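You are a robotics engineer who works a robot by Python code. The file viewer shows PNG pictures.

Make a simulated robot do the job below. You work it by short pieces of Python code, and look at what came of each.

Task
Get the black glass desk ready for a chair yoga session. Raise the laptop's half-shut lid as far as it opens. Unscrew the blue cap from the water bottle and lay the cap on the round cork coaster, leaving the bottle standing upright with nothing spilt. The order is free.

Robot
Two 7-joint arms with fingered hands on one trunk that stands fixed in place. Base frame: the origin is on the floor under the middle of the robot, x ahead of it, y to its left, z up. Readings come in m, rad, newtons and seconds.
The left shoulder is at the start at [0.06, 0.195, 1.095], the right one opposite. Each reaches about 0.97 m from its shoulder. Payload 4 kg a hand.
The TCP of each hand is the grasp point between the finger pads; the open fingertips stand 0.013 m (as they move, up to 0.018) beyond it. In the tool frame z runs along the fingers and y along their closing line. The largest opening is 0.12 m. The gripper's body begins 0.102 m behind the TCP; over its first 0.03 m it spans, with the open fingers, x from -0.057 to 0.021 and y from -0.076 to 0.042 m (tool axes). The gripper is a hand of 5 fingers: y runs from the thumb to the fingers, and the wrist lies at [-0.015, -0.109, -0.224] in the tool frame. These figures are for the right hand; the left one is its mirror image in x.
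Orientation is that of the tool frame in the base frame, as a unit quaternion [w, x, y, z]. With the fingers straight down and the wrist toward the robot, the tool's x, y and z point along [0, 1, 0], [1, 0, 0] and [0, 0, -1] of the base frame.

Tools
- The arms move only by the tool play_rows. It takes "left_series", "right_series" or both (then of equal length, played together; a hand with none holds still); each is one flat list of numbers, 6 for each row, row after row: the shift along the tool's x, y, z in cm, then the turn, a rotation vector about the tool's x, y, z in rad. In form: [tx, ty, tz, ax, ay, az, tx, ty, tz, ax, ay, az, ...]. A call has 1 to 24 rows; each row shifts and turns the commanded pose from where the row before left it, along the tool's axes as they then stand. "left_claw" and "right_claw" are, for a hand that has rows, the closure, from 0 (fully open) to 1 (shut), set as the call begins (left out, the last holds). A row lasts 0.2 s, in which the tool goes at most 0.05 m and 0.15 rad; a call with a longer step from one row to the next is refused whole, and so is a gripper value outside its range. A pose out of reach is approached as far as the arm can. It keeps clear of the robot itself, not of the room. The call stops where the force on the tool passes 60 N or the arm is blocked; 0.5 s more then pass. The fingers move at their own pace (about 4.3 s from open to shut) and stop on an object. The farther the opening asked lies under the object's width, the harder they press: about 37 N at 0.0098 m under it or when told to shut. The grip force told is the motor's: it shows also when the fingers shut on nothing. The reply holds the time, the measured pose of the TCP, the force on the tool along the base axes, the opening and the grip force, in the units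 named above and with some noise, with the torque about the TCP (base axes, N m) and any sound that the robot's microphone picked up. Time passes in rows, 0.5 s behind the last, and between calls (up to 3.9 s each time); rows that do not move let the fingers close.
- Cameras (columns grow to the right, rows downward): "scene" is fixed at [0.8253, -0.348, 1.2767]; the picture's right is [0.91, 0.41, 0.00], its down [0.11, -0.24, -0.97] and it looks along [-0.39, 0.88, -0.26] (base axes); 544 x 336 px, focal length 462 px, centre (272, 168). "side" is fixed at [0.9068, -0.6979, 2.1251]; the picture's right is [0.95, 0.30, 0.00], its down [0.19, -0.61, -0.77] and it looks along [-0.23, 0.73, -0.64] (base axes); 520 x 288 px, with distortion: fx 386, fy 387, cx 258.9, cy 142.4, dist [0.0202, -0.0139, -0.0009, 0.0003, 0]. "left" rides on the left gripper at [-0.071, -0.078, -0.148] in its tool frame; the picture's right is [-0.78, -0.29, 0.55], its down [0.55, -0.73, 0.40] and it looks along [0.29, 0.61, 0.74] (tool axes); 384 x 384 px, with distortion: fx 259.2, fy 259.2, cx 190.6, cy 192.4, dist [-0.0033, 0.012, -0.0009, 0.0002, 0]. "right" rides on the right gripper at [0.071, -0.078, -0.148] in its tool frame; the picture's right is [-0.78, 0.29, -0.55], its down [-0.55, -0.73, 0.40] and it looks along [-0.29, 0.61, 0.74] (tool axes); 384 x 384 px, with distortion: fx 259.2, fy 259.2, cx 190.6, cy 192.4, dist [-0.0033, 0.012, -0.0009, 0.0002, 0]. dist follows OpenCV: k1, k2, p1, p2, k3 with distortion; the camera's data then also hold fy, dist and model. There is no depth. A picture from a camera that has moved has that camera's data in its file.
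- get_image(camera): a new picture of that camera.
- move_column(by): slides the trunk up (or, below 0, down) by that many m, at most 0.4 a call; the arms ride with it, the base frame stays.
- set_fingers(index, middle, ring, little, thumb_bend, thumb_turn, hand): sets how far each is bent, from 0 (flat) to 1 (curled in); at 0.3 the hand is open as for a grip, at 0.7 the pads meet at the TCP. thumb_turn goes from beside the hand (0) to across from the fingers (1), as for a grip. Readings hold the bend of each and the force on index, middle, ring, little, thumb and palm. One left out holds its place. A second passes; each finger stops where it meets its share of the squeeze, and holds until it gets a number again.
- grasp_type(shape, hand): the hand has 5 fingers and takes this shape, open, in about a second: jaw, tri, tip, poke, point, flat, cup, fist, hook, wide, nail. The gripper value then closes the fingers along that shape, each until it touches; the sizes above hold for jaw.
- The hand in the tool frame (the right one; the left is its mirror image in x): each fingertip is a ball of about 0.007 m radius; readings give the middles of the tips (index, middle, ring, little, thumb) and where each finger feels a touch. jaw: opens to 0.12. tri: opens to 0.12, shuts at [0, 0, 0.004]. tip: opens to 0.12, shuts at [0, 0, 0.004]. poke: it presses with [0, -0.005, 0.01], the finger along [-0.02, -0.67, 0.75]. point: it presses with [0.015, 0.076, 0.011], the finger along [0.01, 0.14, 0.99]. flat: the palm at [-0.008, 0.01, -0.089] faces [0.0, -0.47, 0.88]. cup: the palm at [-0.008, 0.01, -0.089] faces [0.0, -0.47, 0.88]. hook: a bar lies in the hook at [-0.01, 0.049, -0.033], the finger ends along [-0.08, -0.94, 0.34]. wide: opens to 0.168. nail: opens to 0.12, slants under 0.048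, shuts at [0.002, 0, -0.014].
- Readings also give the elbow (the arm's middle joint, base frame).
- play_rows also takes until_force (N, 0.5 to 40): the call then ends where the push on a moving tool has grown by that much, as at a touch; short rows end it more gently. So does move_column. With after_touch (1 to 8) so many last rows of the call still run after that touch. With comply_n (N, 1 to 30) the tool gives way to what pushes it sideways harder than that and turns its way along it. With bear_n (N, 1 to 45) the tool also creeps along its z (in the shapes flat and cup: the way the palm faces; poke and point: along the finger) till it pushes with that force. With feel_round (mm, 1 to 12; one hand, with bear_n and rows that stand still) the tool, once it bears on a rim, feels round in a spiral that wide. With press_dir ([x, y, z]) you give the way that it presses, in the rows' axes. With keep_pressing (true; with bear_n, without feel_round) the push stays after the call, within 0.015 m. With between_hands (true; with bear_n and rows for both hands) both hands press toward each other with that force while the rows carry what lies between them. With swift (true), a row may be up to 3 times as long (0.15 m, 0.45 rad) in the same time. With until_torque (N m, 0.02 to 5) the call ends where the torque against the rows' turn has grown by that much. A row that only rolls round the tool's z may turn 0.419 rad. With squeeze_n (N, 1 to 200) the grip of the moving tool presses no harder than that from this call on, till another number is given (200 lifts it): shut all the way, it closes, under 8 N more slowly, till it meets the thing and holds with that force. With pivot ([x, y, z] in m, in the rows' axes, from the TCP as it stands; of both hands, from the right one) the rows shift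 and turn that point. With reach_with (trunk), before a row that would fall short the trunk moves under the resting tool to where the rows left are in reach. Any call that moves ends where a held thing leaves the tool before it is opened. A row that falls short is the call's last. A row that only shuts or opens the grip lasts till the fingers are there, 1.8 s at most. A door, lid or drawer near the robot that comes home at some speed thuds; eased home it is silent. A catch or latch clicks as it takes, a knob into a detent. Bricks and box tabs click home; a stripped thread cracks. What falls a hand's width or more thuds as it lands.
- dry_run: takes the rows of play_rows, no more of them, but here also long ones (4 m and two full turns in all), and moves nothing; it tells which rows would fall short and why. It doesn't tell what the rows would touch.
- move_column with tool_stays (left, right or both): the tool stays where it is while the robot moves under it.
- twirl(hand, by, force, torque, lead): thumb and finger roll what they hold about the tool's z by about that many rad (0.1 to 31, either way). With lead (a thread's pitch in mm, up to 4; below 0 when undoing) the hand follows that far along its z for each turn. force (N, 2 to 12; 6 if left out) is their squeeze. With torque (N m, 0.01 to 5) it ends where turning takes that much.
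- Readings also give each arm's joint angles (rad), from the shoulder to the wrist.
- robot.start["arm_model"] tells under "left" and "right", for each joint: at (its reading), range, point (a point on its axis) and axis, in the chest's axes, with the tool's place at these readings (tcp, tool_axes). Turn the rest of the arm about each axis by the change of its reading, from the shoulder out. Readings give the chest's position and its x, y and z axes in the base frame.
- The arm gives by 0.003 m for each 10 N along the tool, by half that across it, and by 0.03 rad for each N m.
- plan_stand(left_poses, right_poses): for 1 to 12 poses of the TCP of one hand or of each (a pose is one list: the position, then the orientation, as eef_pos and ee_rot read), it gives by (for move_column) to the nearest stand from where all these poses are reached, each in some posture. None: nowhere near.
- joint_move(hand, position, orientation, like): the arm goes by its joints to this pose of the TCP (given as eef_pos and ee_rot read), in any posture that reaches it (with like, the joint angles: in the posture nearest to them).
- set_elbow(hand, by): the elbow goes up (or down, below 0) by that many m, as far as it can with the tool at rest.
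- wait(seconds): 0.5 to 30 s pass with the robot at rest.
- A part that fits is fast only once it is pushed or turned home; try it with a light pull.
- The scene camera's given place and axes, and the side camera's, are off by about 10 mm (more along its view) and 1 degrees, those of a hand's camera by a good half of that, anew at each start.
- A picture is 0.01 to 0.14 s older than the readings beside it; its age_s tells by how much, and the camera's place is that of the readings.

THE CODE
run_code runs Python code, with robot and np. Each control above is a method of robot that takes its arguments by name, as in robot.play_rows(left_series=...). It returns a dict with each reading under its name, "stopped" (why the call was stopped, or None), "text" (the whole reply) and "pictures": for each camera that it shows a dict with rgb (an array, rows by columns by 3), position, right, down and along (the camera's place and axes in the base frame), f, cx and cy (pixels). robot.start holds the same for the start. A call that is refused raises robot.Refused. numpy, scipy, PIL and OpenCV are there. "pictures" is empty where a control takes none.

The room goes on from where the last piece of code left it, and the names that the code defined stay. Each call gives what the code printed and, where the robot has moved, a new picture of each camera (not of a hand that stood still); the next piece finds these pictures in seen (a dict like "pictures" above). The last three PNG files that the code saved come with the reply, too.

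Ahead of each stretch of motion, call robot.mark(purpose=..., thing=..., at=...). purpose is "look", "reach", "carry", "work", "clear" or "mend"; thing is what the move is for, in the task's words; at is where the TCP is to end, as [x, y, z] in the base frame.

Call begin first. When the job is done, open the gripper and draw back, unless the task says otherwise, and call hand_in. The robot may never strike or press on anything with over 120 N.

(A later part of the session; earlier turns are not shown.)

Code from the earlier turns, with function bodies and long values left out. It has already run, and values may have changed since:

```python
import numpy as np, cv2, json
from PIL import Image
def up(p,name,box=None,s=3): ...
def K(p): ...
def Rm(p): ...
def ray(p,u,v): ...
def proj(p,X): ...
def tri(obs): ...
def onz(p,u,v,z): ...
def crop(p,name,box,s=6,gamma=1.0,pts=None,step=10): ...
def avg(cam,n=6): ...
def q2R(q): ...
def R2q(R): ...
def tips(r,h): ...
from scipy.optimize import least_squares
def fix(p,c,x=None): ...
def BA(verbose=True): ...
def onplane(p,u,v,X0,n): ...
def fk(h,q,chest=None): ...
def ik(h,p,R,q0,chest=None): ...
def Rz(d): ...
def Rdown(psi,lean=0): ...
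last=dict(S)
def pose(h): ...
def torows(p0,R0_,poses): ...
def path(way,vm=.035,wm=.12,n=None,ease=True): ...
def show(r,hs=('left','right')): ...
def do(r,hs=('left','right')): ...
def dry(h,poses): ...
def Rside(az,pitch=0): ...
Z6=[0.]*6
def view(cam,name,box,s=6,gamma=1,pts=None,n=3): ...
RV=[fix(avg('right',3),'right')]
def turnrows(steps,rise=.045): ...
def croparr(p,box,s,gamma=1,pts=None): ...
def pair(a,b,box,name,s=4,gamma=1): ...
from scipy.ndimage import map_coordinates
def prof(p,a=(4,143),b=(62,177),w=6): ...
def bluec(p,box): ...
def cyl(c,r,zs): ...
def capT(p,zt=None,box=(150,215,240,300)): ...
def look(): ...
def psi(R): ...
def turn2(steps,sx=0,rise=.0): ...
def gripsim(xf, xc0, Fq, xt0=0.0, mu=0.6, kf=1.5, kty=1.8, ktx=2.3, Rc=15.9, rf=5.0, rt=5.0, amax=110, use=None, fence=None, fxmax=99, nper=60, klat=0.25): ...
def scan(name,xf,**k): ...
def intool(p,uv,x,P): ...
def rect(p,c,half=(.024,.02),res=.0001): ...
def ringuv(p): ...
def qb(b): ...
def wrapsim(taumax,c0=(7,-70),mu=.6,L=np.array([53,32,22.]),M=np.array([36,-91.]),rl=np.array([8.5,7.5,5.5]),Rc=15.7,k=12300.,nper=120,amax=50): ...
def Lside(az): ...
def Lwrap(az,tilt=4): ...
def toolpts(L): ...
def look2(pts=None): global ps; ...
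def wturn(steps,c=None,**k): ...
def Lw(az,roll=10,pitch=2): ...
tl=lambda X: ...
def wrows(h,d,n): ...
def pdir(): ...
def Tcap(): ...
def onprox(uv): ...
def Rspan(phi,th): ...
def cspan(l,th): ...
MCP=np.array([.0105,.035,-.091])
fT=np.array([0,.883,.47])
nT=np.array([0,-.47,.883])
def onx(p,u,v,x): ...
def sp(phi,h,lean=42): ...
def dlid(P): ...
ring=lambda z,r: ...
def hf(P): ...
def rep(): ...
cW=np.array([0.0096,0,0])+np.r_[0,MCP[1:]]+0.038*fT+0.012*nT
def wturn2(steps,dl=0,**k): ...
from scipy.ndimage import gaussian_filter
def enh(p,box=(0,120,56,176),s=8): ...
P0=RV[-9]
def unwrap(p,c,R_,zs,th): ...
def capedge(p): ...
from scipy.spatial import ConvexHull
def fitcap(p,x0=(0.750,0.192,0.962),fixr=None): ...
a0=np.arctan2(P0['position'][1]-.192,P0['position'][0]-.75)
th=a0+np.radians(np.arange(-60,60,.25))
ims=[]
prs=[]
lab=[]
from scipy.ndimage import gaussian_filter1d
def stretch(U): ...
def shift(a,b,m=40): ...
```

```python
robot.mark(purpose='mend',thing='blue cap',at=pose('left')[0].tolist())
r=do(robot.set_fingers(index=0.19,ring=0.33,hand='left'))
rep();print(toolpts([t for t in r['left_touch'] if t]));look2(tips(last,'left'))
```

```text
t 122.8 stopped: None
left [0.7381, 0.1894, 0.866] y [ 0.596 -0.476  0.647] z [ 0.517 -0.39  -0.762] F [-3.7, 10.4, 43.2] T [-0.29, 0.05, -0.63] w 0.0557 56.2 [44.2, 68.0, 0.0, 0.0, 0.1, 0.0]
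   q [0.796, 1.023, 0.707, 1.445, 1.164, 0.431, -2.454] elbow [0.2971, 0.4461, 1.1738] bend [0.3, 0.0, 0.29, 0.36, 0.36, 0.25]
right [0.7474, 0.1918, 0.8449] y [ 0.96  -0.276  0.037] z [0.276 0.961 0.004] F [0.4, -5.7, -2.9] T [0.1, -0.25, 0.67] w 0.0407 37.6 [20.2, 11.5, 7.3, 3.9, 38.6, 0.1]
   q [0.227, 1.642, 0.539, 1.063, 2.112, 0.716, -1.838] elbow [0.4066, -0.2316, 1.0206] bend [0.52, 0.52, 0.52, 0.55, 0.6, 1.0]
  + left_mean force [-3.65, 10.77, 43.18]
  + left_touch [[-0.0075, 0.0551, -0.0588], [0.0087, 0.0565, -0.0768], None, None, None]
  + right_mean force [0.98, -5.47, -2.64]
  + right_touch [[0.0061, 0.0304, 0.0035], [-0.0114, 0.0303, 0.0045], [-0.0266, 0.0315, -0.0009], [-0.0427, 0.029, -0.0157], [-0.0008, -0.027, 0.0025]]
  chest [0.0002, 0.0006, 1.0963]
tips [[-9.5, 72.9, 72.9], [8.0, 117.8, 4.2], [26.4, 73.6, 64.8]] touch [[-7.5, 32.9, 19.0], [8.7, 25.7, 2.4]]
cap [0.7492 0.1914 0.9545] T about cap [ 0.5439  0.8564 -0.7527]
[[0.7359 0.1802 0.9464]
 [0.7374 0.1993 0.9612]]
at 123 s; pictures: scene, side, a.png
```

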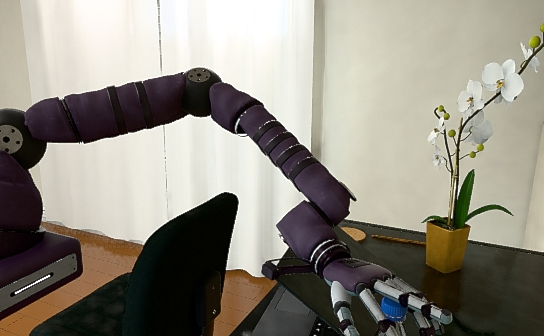

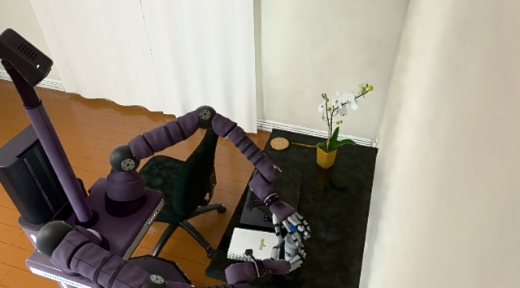

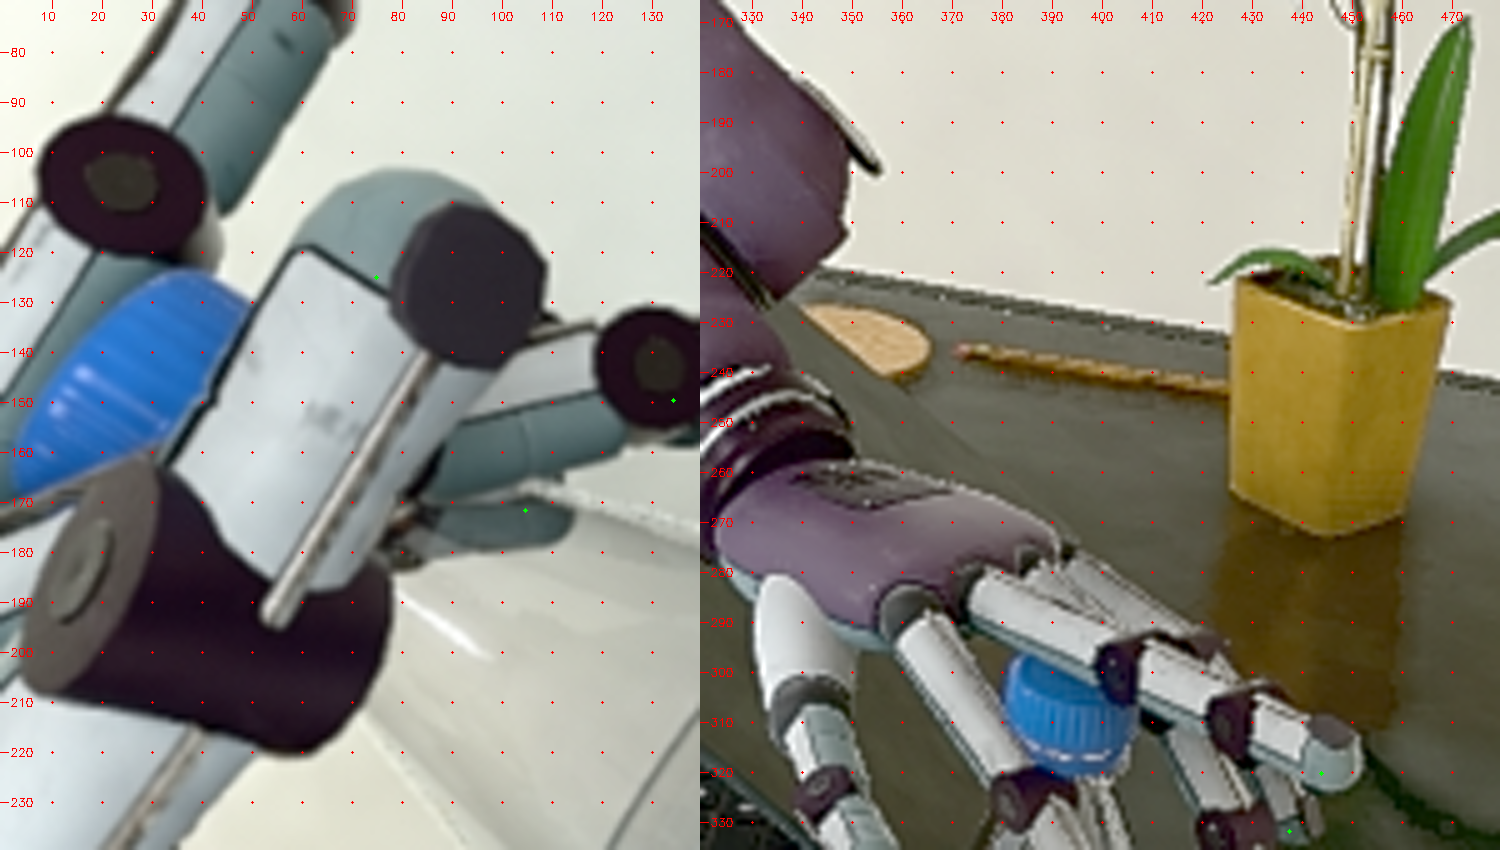

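```python
p,R=pose('left');cc=p+R@cW
lat=R[:,0]*0.003
poses=[]
for a,f in ((0,.5),(1,1),(4,1),(7,1),(8,1)):
    R1=Rz(a)@R;poses.append((cc+f*(lat+[0,0,-.0055])-R1@cW,R1))
robot.mark(purpose='work',thing='blue cap',at=poses[-1][0].tolist())
r=do(robot.play_rows(left_series=torows(p,R,poses)))
rep();print(toolpts([t for t in r['left_touch'] if t]));look2(tips(last,'left'))
def ribs(idx):
    ims=[];lab=[]
    for i in idx:
        c,e=fitcap(RV[i],(.76,.198,.962));ims.append(unwrap(RV[i],c,.0157,np.linspace(c[2]-.0015,c[2]-.005,40),th));print(i,c,round(e,2))
        lab.append(unwrap(RV[i],(.75,.192),.032,np.linspace(.858,.842,40),th))
    Image.fromarray(cv2.resize(np.vstack([np.repeat(stretch(U)[...,None],3,2) for U in ims]+[np.clip(l,0,255).astype(np.uint8) for l in lab]),None,fx=3,fy=3)).save('b.png')
ribs((-4,-3,-2,-1))
```

```text
t 124.4 stopped: None
left [0.7362, 0.1875, 0.8617] y [ 0.656 -0.387  0.648] z [ 0.564 -0.319 -0.762] F [-5.5, 11.3, 44.7] T [-0.1, -0.02, -0.77] w 0.0549 62.9 [50.1, 75.2, 0.0, 0.0, 0.0, 0.0]
   q [0.99, 1.189, 0.997, 1.538, 1.335, 0.168, -2.829] elbow [0.2708, 0.4772, 1.1123] bend [0.23, 0.0, 0.29, 0.36, 0.36, 0.25]
right [0.7475, 0.1915, 0.8448] y [ 0.962 -0.27   0.037] z [0.27  0.963 0.002] F [2.1, -6.1, -4.7] T [0.09, -0.28, 0.87] w 0.0412 37.0 [21.7, 12.5, 7.7, 5.0, 41.1, 0.0]
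   q [0.225, 1.641, 0.538, 1.061, 2.101, 0.714, -1.827] elbow [0.4028, -0.2293, 1.0212] bend [0.52, 0.52, 0.51, 0.54, 0.6, 1.0]
  + left_touch [[-0.0087, 0.0584, -0.0595], [0.0105, 0.0601, -0.078], None, None, None]
  + right_touch [[0.006, 0.0311, 0.0038], [-0.0103, 0.0294, 0.0037], [-0.0268, 0.0322, -0.0007], [-0.0418, 0.0292, -0.015], [0.0, -0.0271, 0.0027]]
  + left joints allow a turn about the tool's z of [3.665, 0.0]
  chest [-0.0002, 0.0011, 1.0942]
tips [[-10.9, 82.5, 65.3], [11.5, 117.2, -11.8], [26.4, 73.6, 64.8]] touch [[-8.7, 35.5, 16.8], [10.5, 28.3, -0.3]]
cap [0.747  0.1914 0.9502] T about cap [ 0.7257  0.9496 -0.9135]
[[0.7366 0.1763 0.9448]
 [0.7369 0.1982 0.9601]]
-4 [0.7608 0.1983 0.962 ] 0.14
-3 [0.7608 0.1975 0.962 ] 0.12
-2 [0.7607 0.1974 0.962 ] 0.1
-1 [0.7606 0.1957 0.962 ] 0.24
at 124 s; pictures: scene, left, side, a.png, b.png
```

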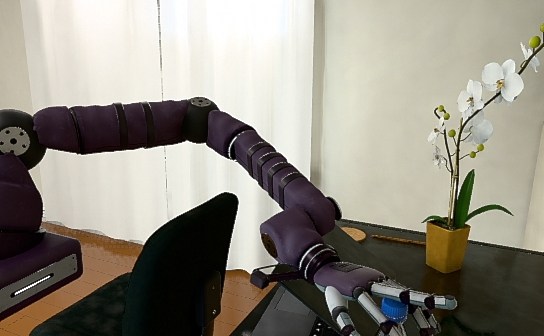

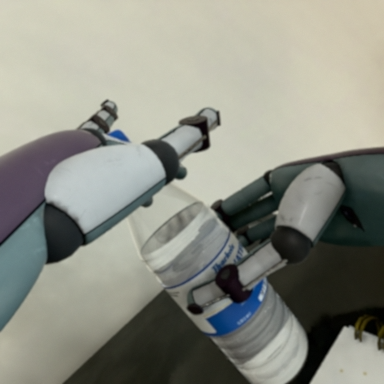

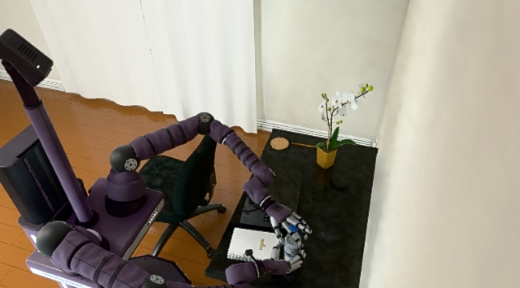

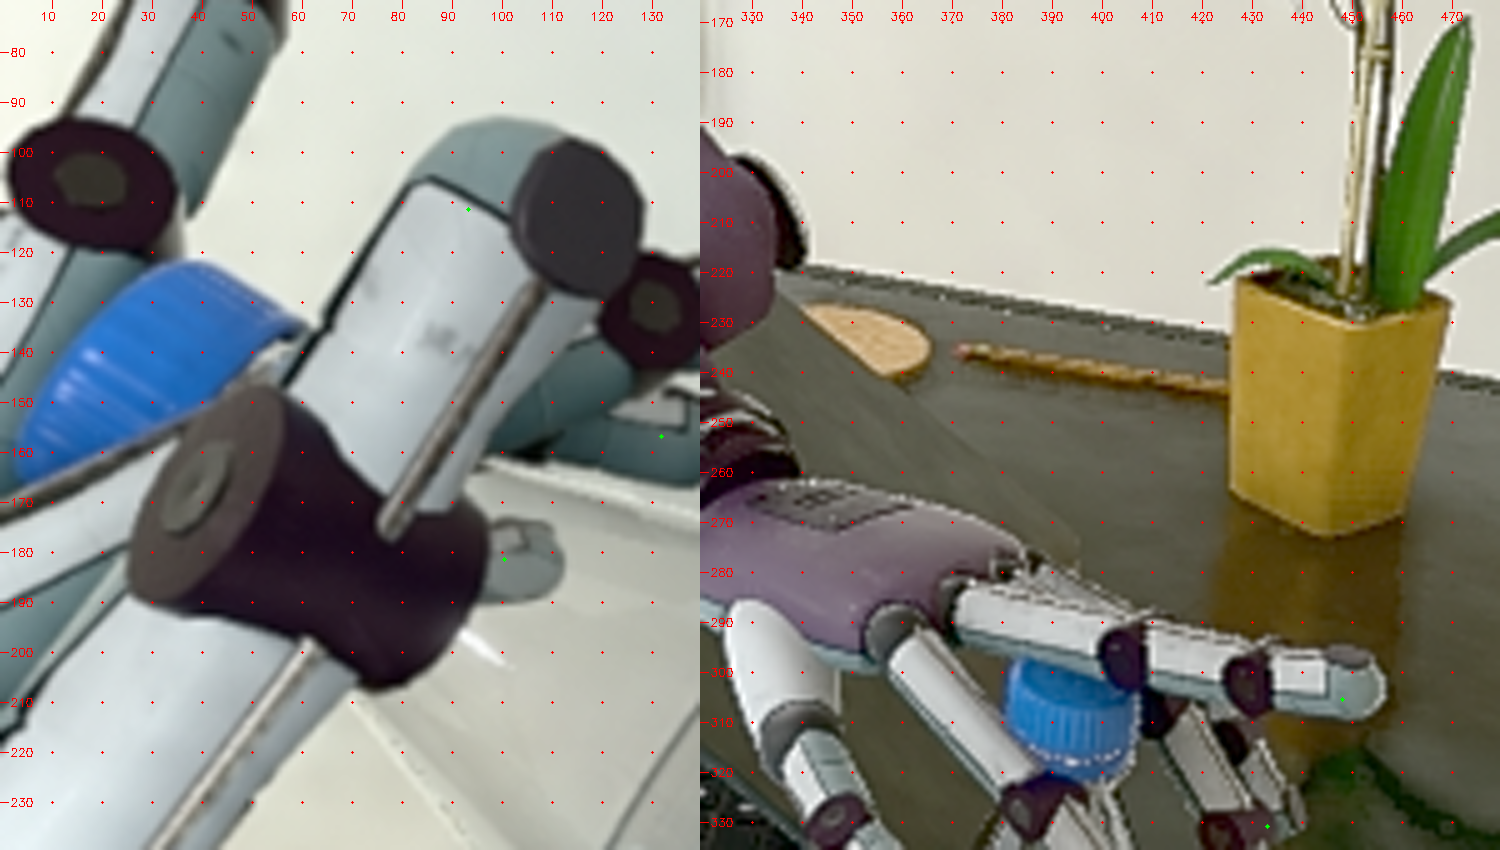

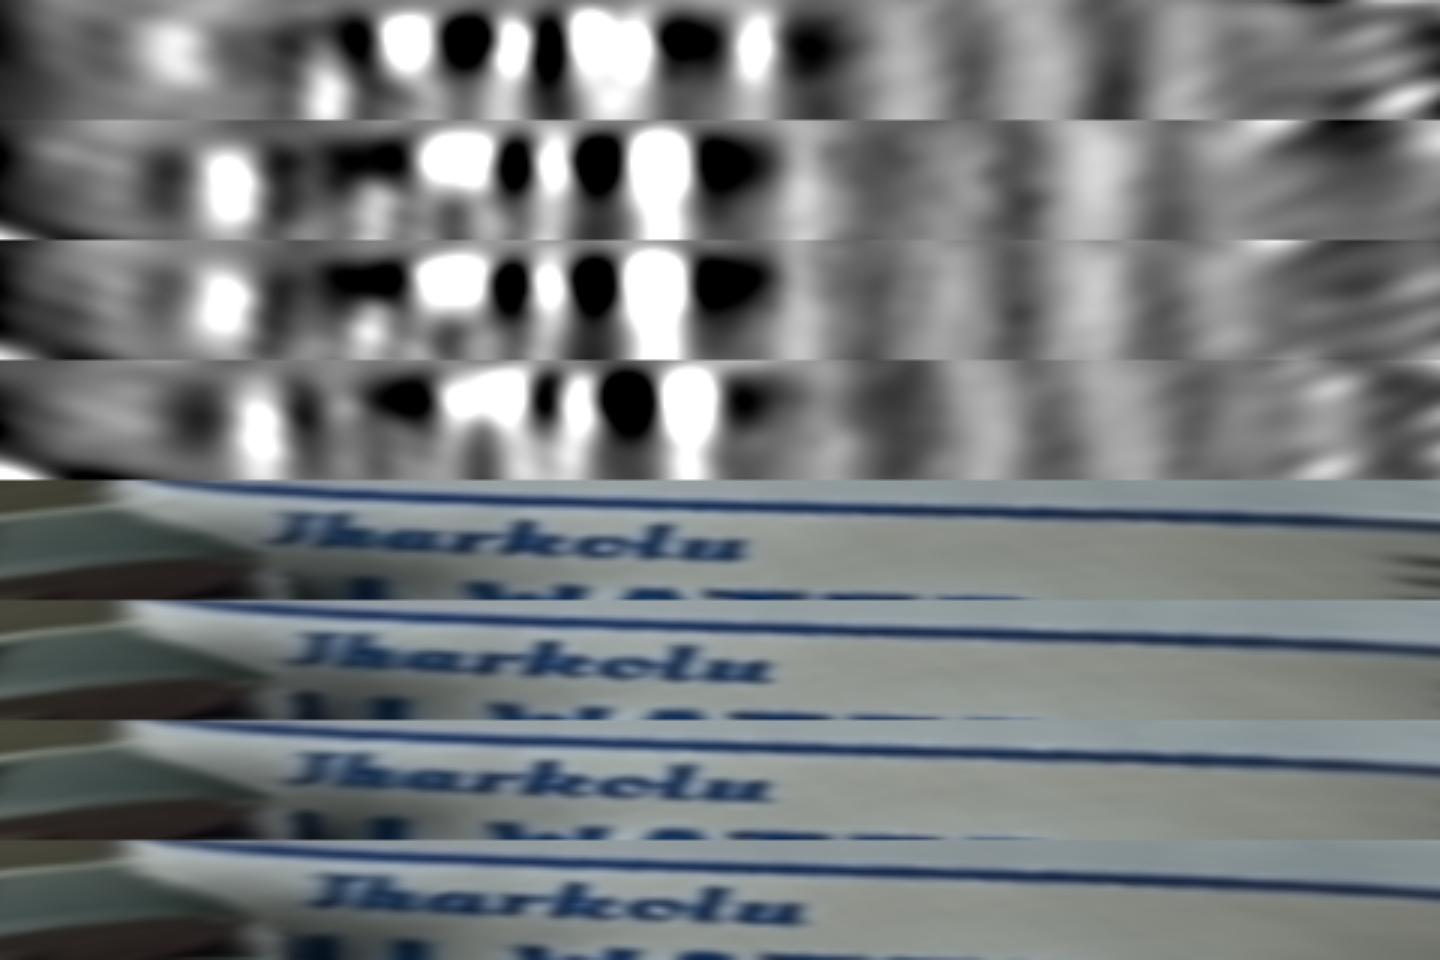

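```python
p,R=pose('left');cc=p+R@cW
poses=[]
for a,h in ((-4,.002),(-8,.006),(-11,.012),(-12,.019),(-13,.026),(-14,.033),(-15,.04),(-16,.046)):
    R1=Rz(a)@R;poses.append((cc+[0,0,h]-R1@cW,R1))
robot.mark(purpose='mend',thing='blue cap',at=(poses[-1][0]-[0,0,.025]).tolist())
r=do(robot.play_rows(left_series=torows(p,R,poses),left_claw=0.3))
rep();look2(tips(last,'left'));ribs((-15,-2,-1))
```

```text
t 126.7 stopped: None
left [0.7388, 0.1922, 0.8805] y [ 0.55  -0.555  0.625] z [ 0.448 -0.435 -0.781] F [0.4, 0.2, 1.1] T [0.0, -0.04, 0.03] w 0.0389 0.0 [0.0, 0.0, 0.0, 0.1, 0.0, 0.0]
   q [0.679, 0.946, 0.578, 1.374, 1.007, 0.574, -2.204] elbow [0.3087, 0.4206, 1.2068] bend [0.05, 0.06, 0.04, 0.07, 0.36, 0.25]
right [0.7492, 0.1958, 0.8448] y [ 0.955 -0.294  0.034] z [ 0.295  0.956 -0.001] F [1.4, -0.5, -1.2] T [0.02, -0.15, -0.01] w 0.0412 37.6 [19.6, 10.1, 4.7, 2.4, 37.4, 0.0]
   q [0.229, 1.644, 0.548, 1.086, 2.159, 0.728, -1.895] elbow [0.4034, -0.2282, 1.0228] bend [0.52, 0.53, 0.53, 0.56, 0.6, 1.0]
  + right_touch [[0.0055, 0.029, 0.0045], [-0.0095, 0.0288, 0.0023], [-0.0262, 0.0286, -0.0024], [-0.042, 0.0267, -0.0136], [0.0015, -0.0266, 0.0039]]
  + left joints allow a turn about the tool's z of [2.793, -0.524]
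  chest [0.003, 0.0007, 1.0945]
tips [[-19.9, 101.3, 28.3], [8.1, 111.3, 35.5], [38.0, 102.6, 27.8]] touch []
cap [0.7521 0.1913 0.9687] T about cap [ 0.0186 -0.0606  0.027 ]
-15 [0.7622 0.2004 0.962 ] 0.18
-2 [0.7606 0.1957 0.962 ] 0.24
Traceback (most recent call last):
  File "code81", line 7, in <module>
    rep();look2(tips(last,'left'));ribs((-15,-2,-1))
                                   ~~~~^^^^^^^^^^^^^
  File "code80", line 12, in ribs
    c,e=fitcap(RV[i],(.76,.198,.962));ims.append(unwrap(RV[i],c,.0157,np.linspace(c[2]-.0015,c[2]-.005,40),th));print(i,c,round(e,2))
        ~~~~~~^^^^^^^^^^^^^^^^^^^^^^^
  File "code77", line 21, in fitcap
    s=least_squares(res,x0,loss='soft_l1',f_scale=.4,x_scale=1e-3);return s.x,np.median(abs(s.fun))
  File "code77", line 19, in res
    d=(E@eq[:,:2].T+eq[:,2]).max(1)
       ~^~~~~~~~~~~
ValueError: matmul: Input operand 1 has a mismatch in its core dimension 0, with gufunc signature (n?,k),(k,m?)->(n?,m?) (size 2 is different from 0)
at 127 s; pictures: scene, right, left, side, a.png
```

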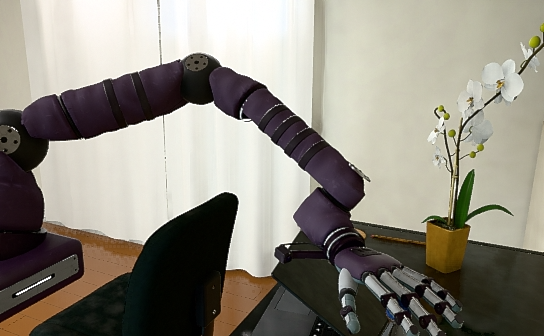

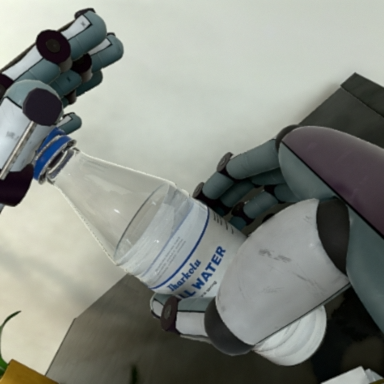

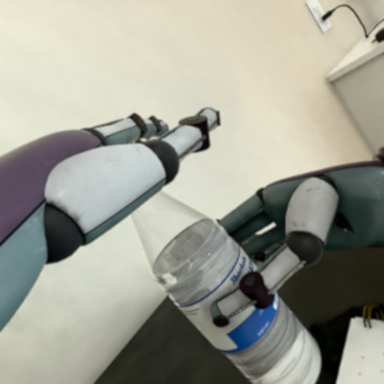

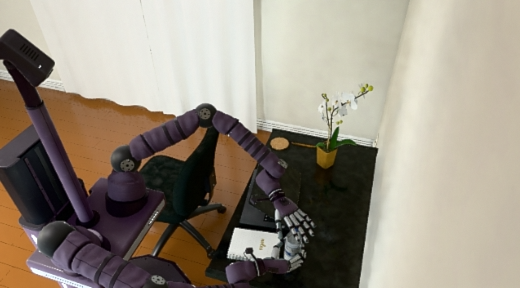

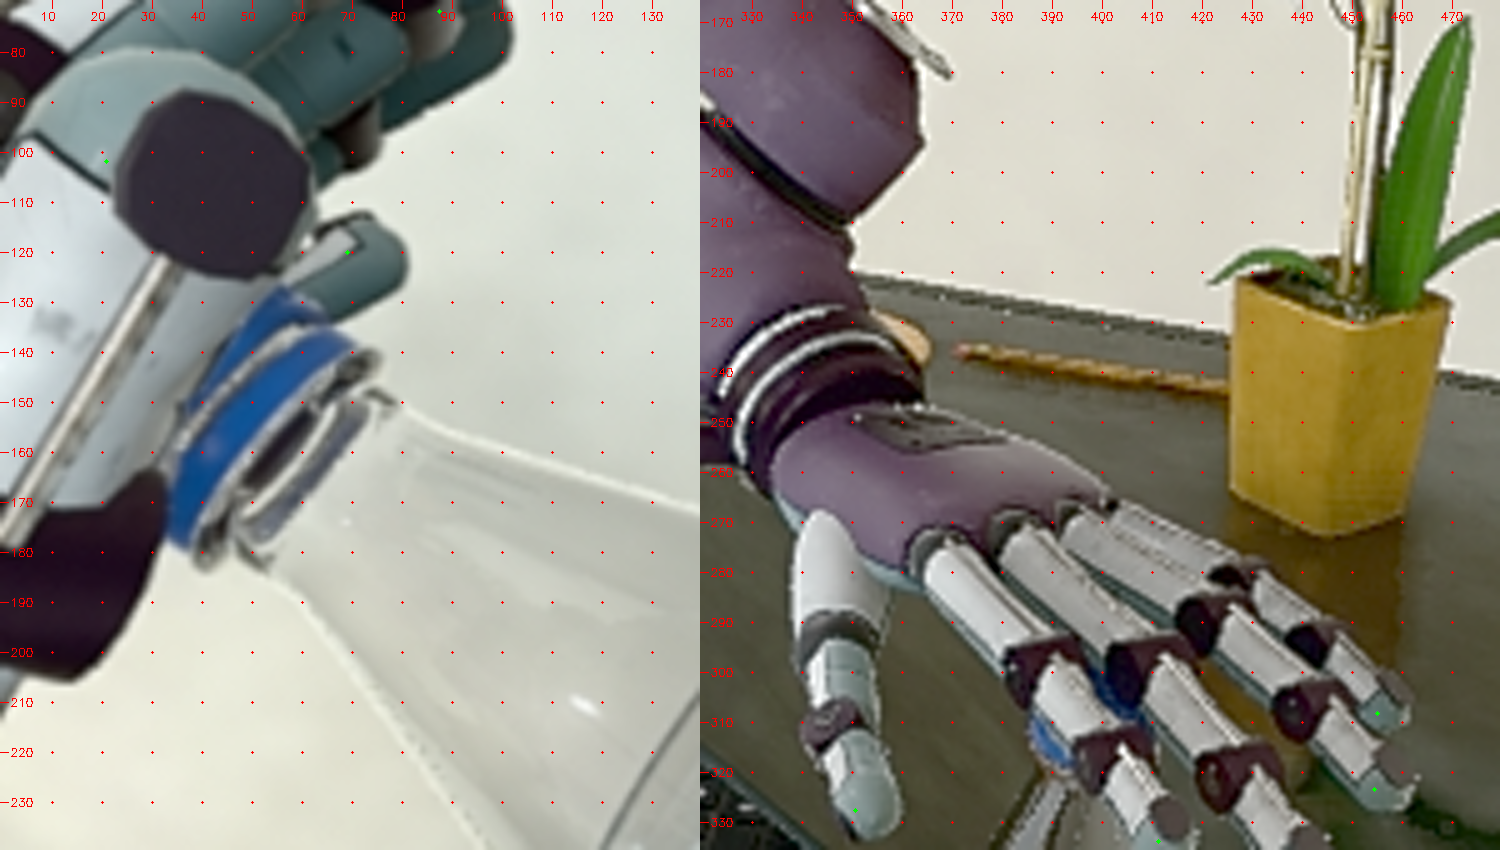

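```python
def hp(x,l,n): return np.array([x/1000,MCP[1],MCP[2]])+l/1000*fT+n/1000*nT
CT=np.array([0.753,0.187,0.962])
def sp2(phi,lean,c):
    R=Rdown(phi,lean);return (CT-R@c,R)
way=path([pose('left'),sp2(-55,35,hp(9.8,34,29)),sp2(-70,30,hp(9.8,25,30))],vm=.01,wm=.08)
print(len(way));dry('left',way+[sp2(-70,30,hp(9.8,25,5)),sp2(-55,30,hp(9.8,25,5)),sp2(-40,30,hp(9.8,25,5))])
robot.mark(purpose='mend',thing='blue cap',at=way[-1][0].tolist())
r=do(robot.play_rows(left_series=torows(*pose('left'),way)+Z6*2,left_claw=0.95,until_force=6),('left',))
print(hf(last['left_fingertips']))
r=do(robot.set_fingers(middle=0.0,hand='left'),('left',))
print(hf(last['left_fingertips']))
look2(tips(last,'left'));ribs((-16,-3,-1))
```

```text
8
every row is in reach
left fingertips at the last pose, as now bent (base frame): [[0.793, 0.116, 0.941], [0.82, 0.13, 0.935], [0.832, 0.159, 0.941], [0.826, 0.201, 0.942], [0.723, 0.12, 0.932]]
t 128.8 stopped: None
left [0.7406, 0.1953, 0.894] y [ 0.299 -0.813  0.5  ] z [ 0.17  -0.47  -0.866] F [-0.2, 0.1, 1.1] T [-0.02, -0.03, 0.02] w 0.0033 0.0 [0.1, 0.1, 0.1, 0.1, 0.1, 0.1]
   q [0.426, 1.047, 0.384, 0.916, 0.565, 1.103, -1.782] elbow [0.3587, 0.3582, 1.1888] bend [0.28, 0.24, 0.27, 0.4, 0.35, 0.25]
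  + left_mean force [-0.36, 0.1, 0.22]
  + right_mean force [-1.1, 0.47, -0.92]
  + right_touch [[0.0062, 0.0291, 0.0039], [-0.0105, 0.0288, 0.0031], [-0.0274, 0.0286, -0.001], [-0.0415, 0.027, -0.0136], [0.0008, -0.0269, 0.0031]]
  + left joints allow a turn about the tool's z of [0.524, -3.491]
  chest [0.003, 0.0006, 1.0946]
[[-14.5  75.3  67.1]
 [  8.8  86.9  70.7]
 [ 34.   76.8  68.9]
 [ 56.5  51.6  59.3]
 [-62.4  43.2  35.7]]
t 129.9 stopped: None
left [0.7406, 0.1951, 0.8938] y [ 0.3   -0.812  0.5  ] z [ 0.172 -0.47  -0.866] F [-0.4, 0.1, -1.2] T [0.01, -0.02, 0.0] w 0.0502 0.0 [0.1, 0.1, 0.1, 0.0, 0.0, 0.0]
   q [0.426, 1.047, 0.384, 0.916, 0.567, 1.101, -1.782] elbow [0.3587, 0.3582, 1.1888] bend [0.28, 0.0, 0.27, 0.4, 0.35, 0.25]
  + left_mean force [0.01, -0.15, 0.33]
  + right_mean force [-1.31, 0.37, -0.09]
  + right_touch [[0.0056, 0.0279, 0.0038], [-0.0089, 0.0284, 0.0028], [-0.027, 0.029, -0.001], [-0.0408, 0.0272, -0.0149], [0.0006, -0.0274, 0.003]]
  chest [0.0029, 0.0006, 1.0946]
[[-14.5  75.3  67.1]
 [ 11.2 115.5  18.5]
 [ 34.   76.8  68.9]
 [ 56.5  51.6  59.3]
 [-62.4  43.2  35.7]]
-16 [0.7622 0.2004 0.962 ] 0.18
-3 [0.7606 0.1957 0.962 ] 0.24
-1 [0.7615 0.195  0.9621] 0.16
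at 130 s; pictures: scene, left, side, a.png, b.png
```

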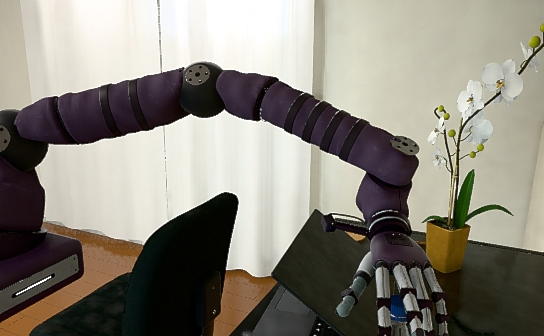

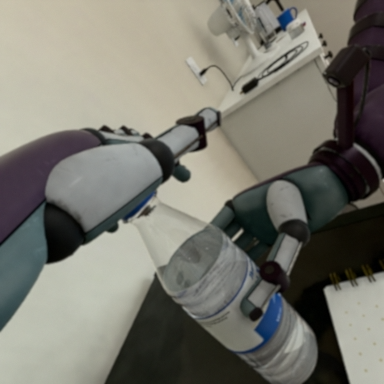

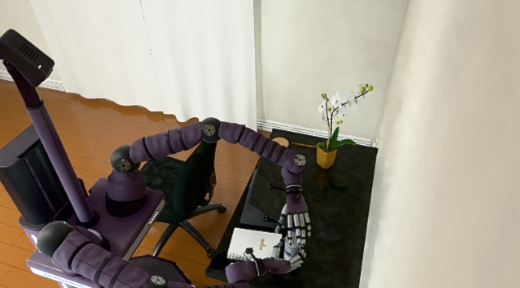

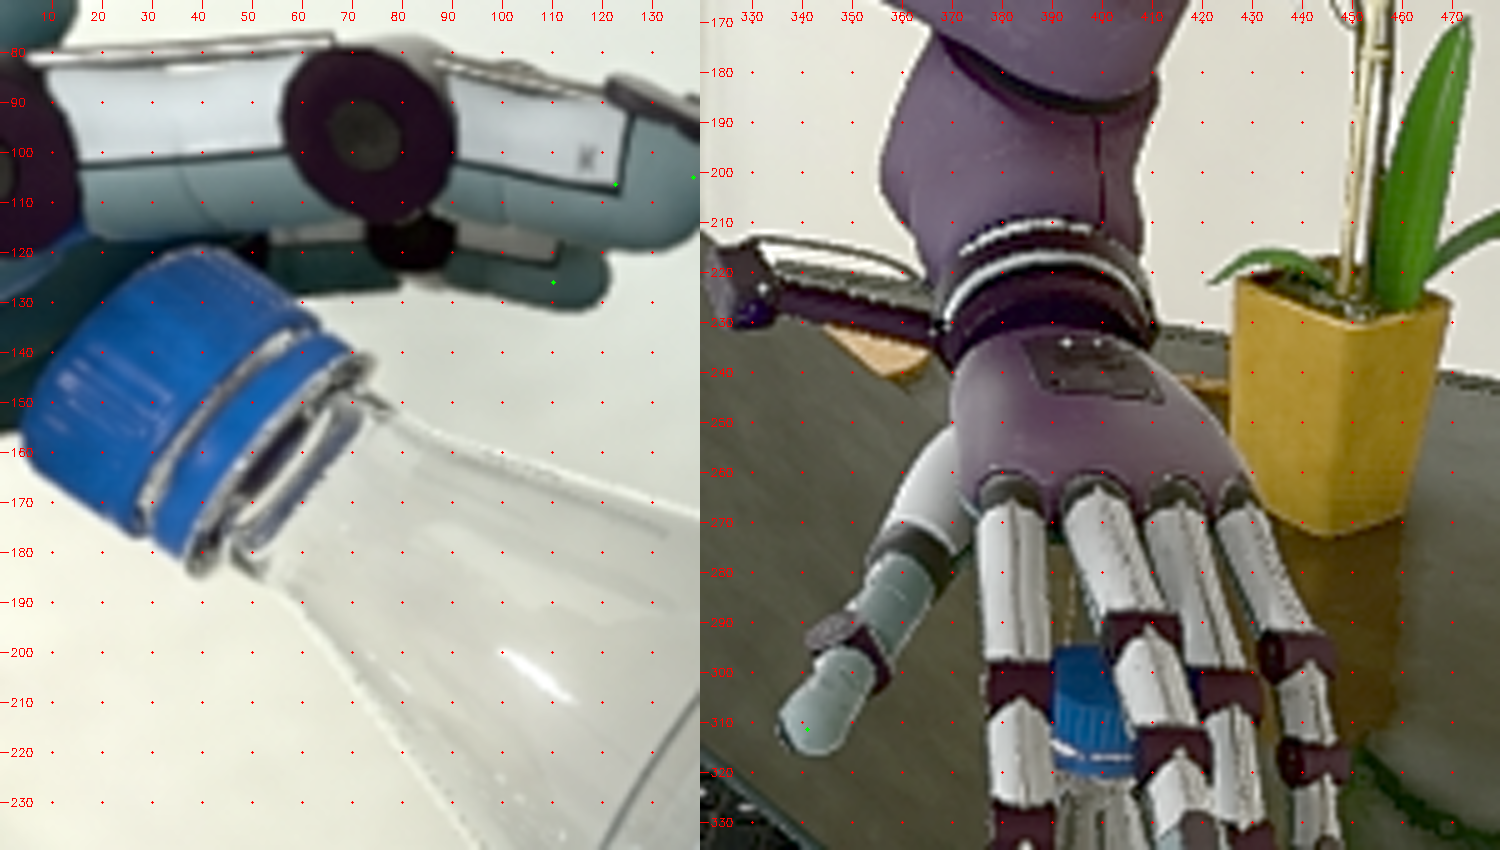

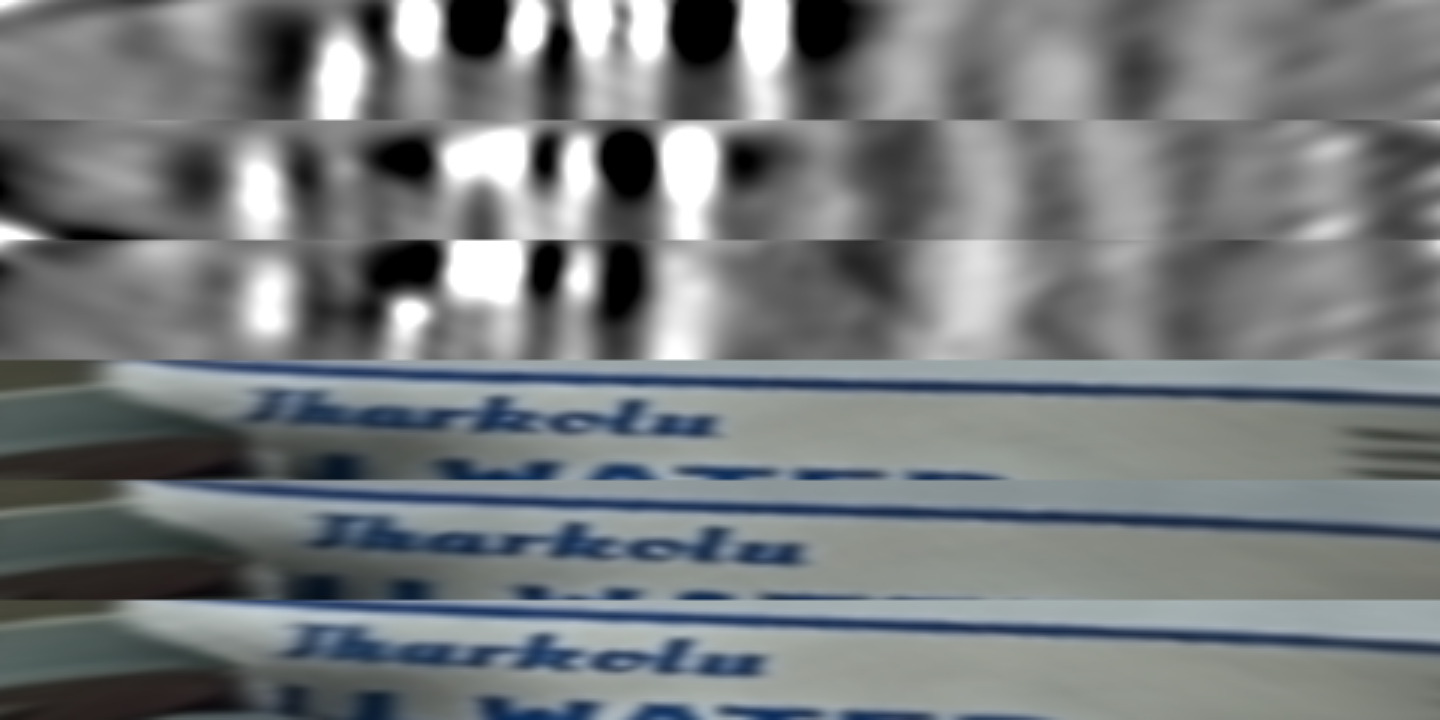

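```python
cW=hp(9.8,25,13)
robot.mark(purpose='mend',thing='blue cap',at=(pose('left')[0]+[0,0,-.021]).tolist())
r=do(robot.play_rows(left_series=wrows('left',[0.0,0.001,-.028],7),until_force=12))
rep();print(toolpts([t for t in r['left_touch'] if t]))
look2(tips(last,'left'))
```

```text
t 132.0 stopped: None
left [0.7413, 0.1938, 0.8718] y [ 0.291 -0.81   0.509] z [ 0.182 -0.475 -0.861] F [-2.0, -0.6, 6.8] T [0.0, -0.29, -0.03] w 0.0495 5.5 [5.0, 3.7, 3.0, 0.0, 0.1, 0.0]
   q [0.438, 1.094, 0.391, 0.897, 0.564, 1.093, -1.82] elbow [0.3669, 0.3575, 1.1742] bend [0.27, 0.0, 0.28, 0.4, 0.35, 0.25]
right [0.7495, 0.1955, 0.8449] y [ 0.955 -0.296  0.027] z [0.296 0.955 0.005] F [1.8, 2.6, 0.6] T [0.08, 0.07, 0.03] w 0.0408 36.9 [19.6, 10.2, 5.4, 2.8, 38.4, 0.0]
   q [0.227, 1.644, 0.55, 1.084, 2.161, 0.721, -1.888] elbow [0.4049, -0.2332, 1.0189] bend [0.53, 0.53, 0.53, 0.56, 0.6, 1.0]
  + left_touch [[-0.0062, 0.0494, -0.0721], [0.0104, 0.0614, -0.0691], [0.0251, 0.0503, -0.0721], None, None]
  + right_touch [[0.0061, 0.0287, 0.0041], [-0.0094, 0.0282, 0.0031], [-0.0268, 0.0288, -0.0009], [-0.0415, 0.027, -0.0146], [0.0002, -0.0267, 0.0025]]
  + left joints allow a turn about the tool's z of [0.524, -3.491]
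  chest [0.0029, 0.0004, 1.0952]
tips [[-15.1, 76.4, 66.7], [11.2, 115.5, 18.5], [34.0, 77.5, 67.7]] touch [[-6.2, 21.6, 9.9], [10.4, 33.6, 6.9], [25.1, 22.4, 9.5]]
cap [0.7531 0.1881 0.9562] T about cap [-0.0118 -0.0414 -0.0115]
[[0.7368 0.1859 0.9589]
 [0.7564 0.1805 0.9626]
 [0.7664 0.1959 0.9597]]
at 132 s; pictures: scene, left, side, a.png
```

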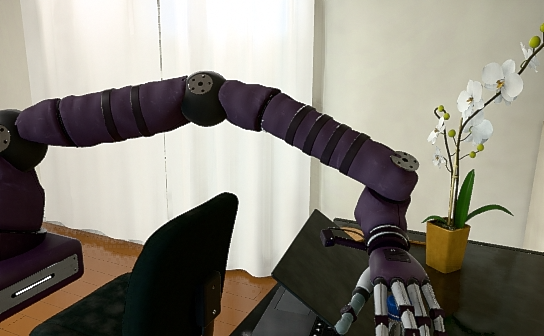

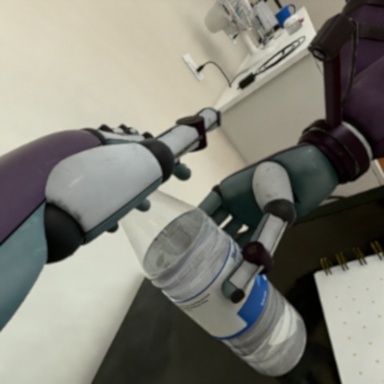

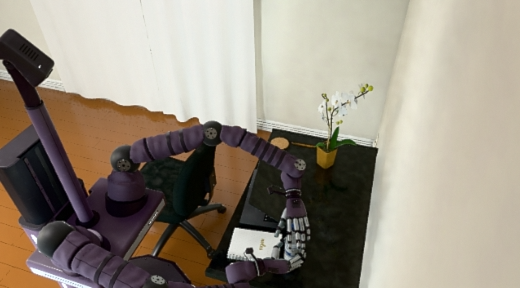

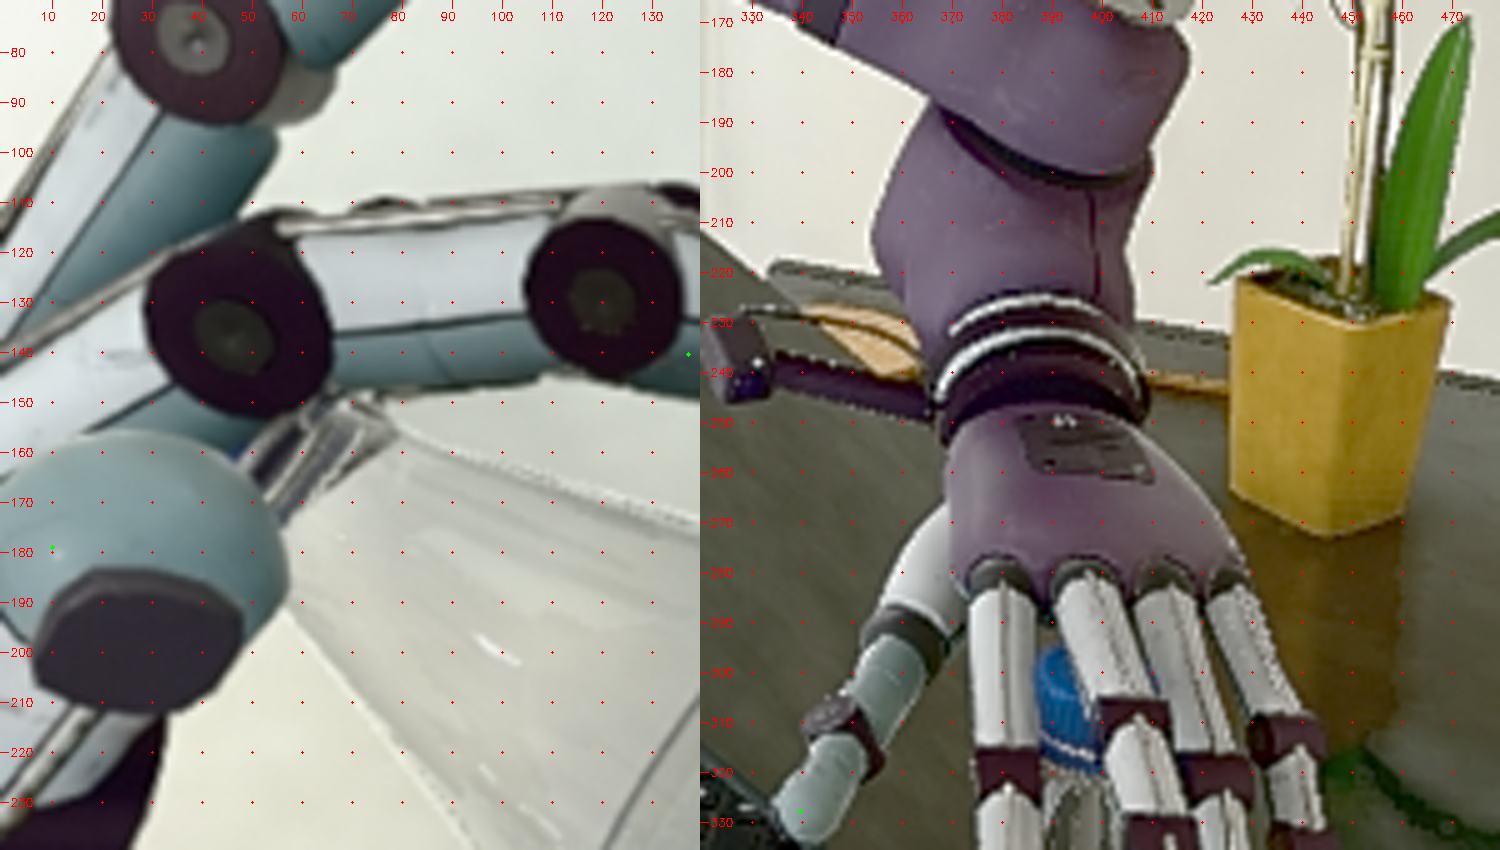

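```python
cW=hp(9.5,22,11)
r=do(robot.set_fingers(index=0.32,ring=0.32,hand='left'),('left',))
rep();print(toolpts([t for t in r['left_touch'] if t]))
robot.mark(purpose='work',thing='blue cap',at=pose('left')[0].tolist())
r=do(robot.play_rows(left_series=Z6*5,bear_n=45,press_dir=pdir(),keep_pressing=True))
rep();print(toolpts([t for t in r['left_touch'] if t]))
look2(tips(last,'left'))
```

```text
t 133.4 stopped: None
left [0.7413, 0.1935, 0.8716] y [ 0.293 -0.809  0.509] z [ 0.182 -0.475 -0.861] F [-1.5, -1.3, 8.1] T [-0.07, -0.3, 0.02] w 0.0532 33.0 [28.0, 13.0, 24.9, 0.1, 0.0, 0.1]
   q [0.44, 1.094, 0.393, 0.899, 0.565, 1.091, -1.822] elbow [0.3631, 0.3604, 1.1731] bend [0.29, 0.0, 0.28, 0.4, 0.35, 0.25]
  + left_mean force [-2.54, -1.35, 7.37]
  + left_touch [[-0.0059, 0.0502, -0.071], [0.0104, 0.0636, -0.0688], [0.0262, 0.0516, -0.0712], None, None]
  + right_mean force [2.15, 1.61, 0.51]
  + right_touch [[0.006, 0.029, 0.004], [-0.0097, 0.0288, 0.0028], [-0.026, 0.0291, -0.0005], [-0.0427, 0.0268, -0.0145], [0.0001, -0.0268, 0.0037]]
  chest [0.0029, 0.0004, 1.0952]
tips [[-9.8, 74.8, 67.6], [10.2, 116.5, 15.6], [29.8, 74.7, 66.0]] touch [[-5.9, 22.8, 10.5], [10.4, 35.7, 6.2], [26.2, 24.0, 9.7]]
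cap [0.7517 0.1906 0.9578] T about cap [-0.1587 -0.086   0.0379]
[[0.7376 0.1846 0.9582]
 [0.7572 0.1783 0.9633]
 [0.7681 0.1946 0.9594]]
t 135.1 stopped: None
left [0.7445, 0.1912, 0.8689] y [ 0.273 -0.801  0.533] z [ 0.213 -0.49  -0.846] F [-5.3, -3.7, 43.8] T [-0.28, -1.07, 0.05] w 0.0563 60.3 [31.3, 65.9, 23.8, 0.0, 0.0, 0.0]
   q [0.452, 1.119, 0.412, 0.881, 0.576, 1.091, -1.864] elbow [0.3655, 0.359, 1.1664] bend [0.38, 0.0, 0.24, 0.4, 0.35, 0.25]
right [0.7498, 0.194, 0.8443] y [ 0.954 -0.298  0.025] z [0.298 0.955 0.005] F [3.7, 3.0, -1.6] T [0.11, 0.11, 0.0] w 0.0409 37.3 [20.0, 10.7, 5.8, 2.9, 37.9, 0.0]
   q [0.225, 1.649, 0.548, 1.07, 2.157, 0.717, -1.878] elbow [0.4042, -0.2293, 1.0199] bend [0.53, 0.53, 0.53, 0.56, 0.6, 1.0]
  + left_mean force [-4.74, -1.39, 29.86]
  + left_still pressing with 45
  + left_touch [[-0.0046, 0.0484, -0.0755], [0.0102, 0.0591, -0.0718], [0.0248, 0.0528, -0.0739], None, None]
  + right_mean force [4.05, 2.84, -1.24]
  + right_touch [[0.0064, 0.0287, 0.0042], [-0.0098, 0.0295, 0.003], [-0.0267, 0.0291, -0.0009], [-0.0403, 0.0261, -0.0154], [0.0002, -0.0272, 0.0028]]
  + left joints allow a turn about the tool's z of [0.349, -3.491]
  chest [0.0005, 0.0002, 1.0943]
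tips [[-7.0, 63.5, 76.8], [11.5, 117.9, 8.0], [28.9, 80.4, 60.7]] touch [[-4.6, 19.1, 7.4], [10.2, 30.3, 5.6], [24.8, 23.8, 6.7]]
cap [0.7518 0.1897 0.9555] T about cap [-0.5363 -0.2935  0.0846]
[[0.7373 0.1878 0.9583]
 [0.7549 0.1825 0.9615]
 [0.7664 0.1936 0.9604]]
at 135 s; pictures: scene, left, side, a.png
```

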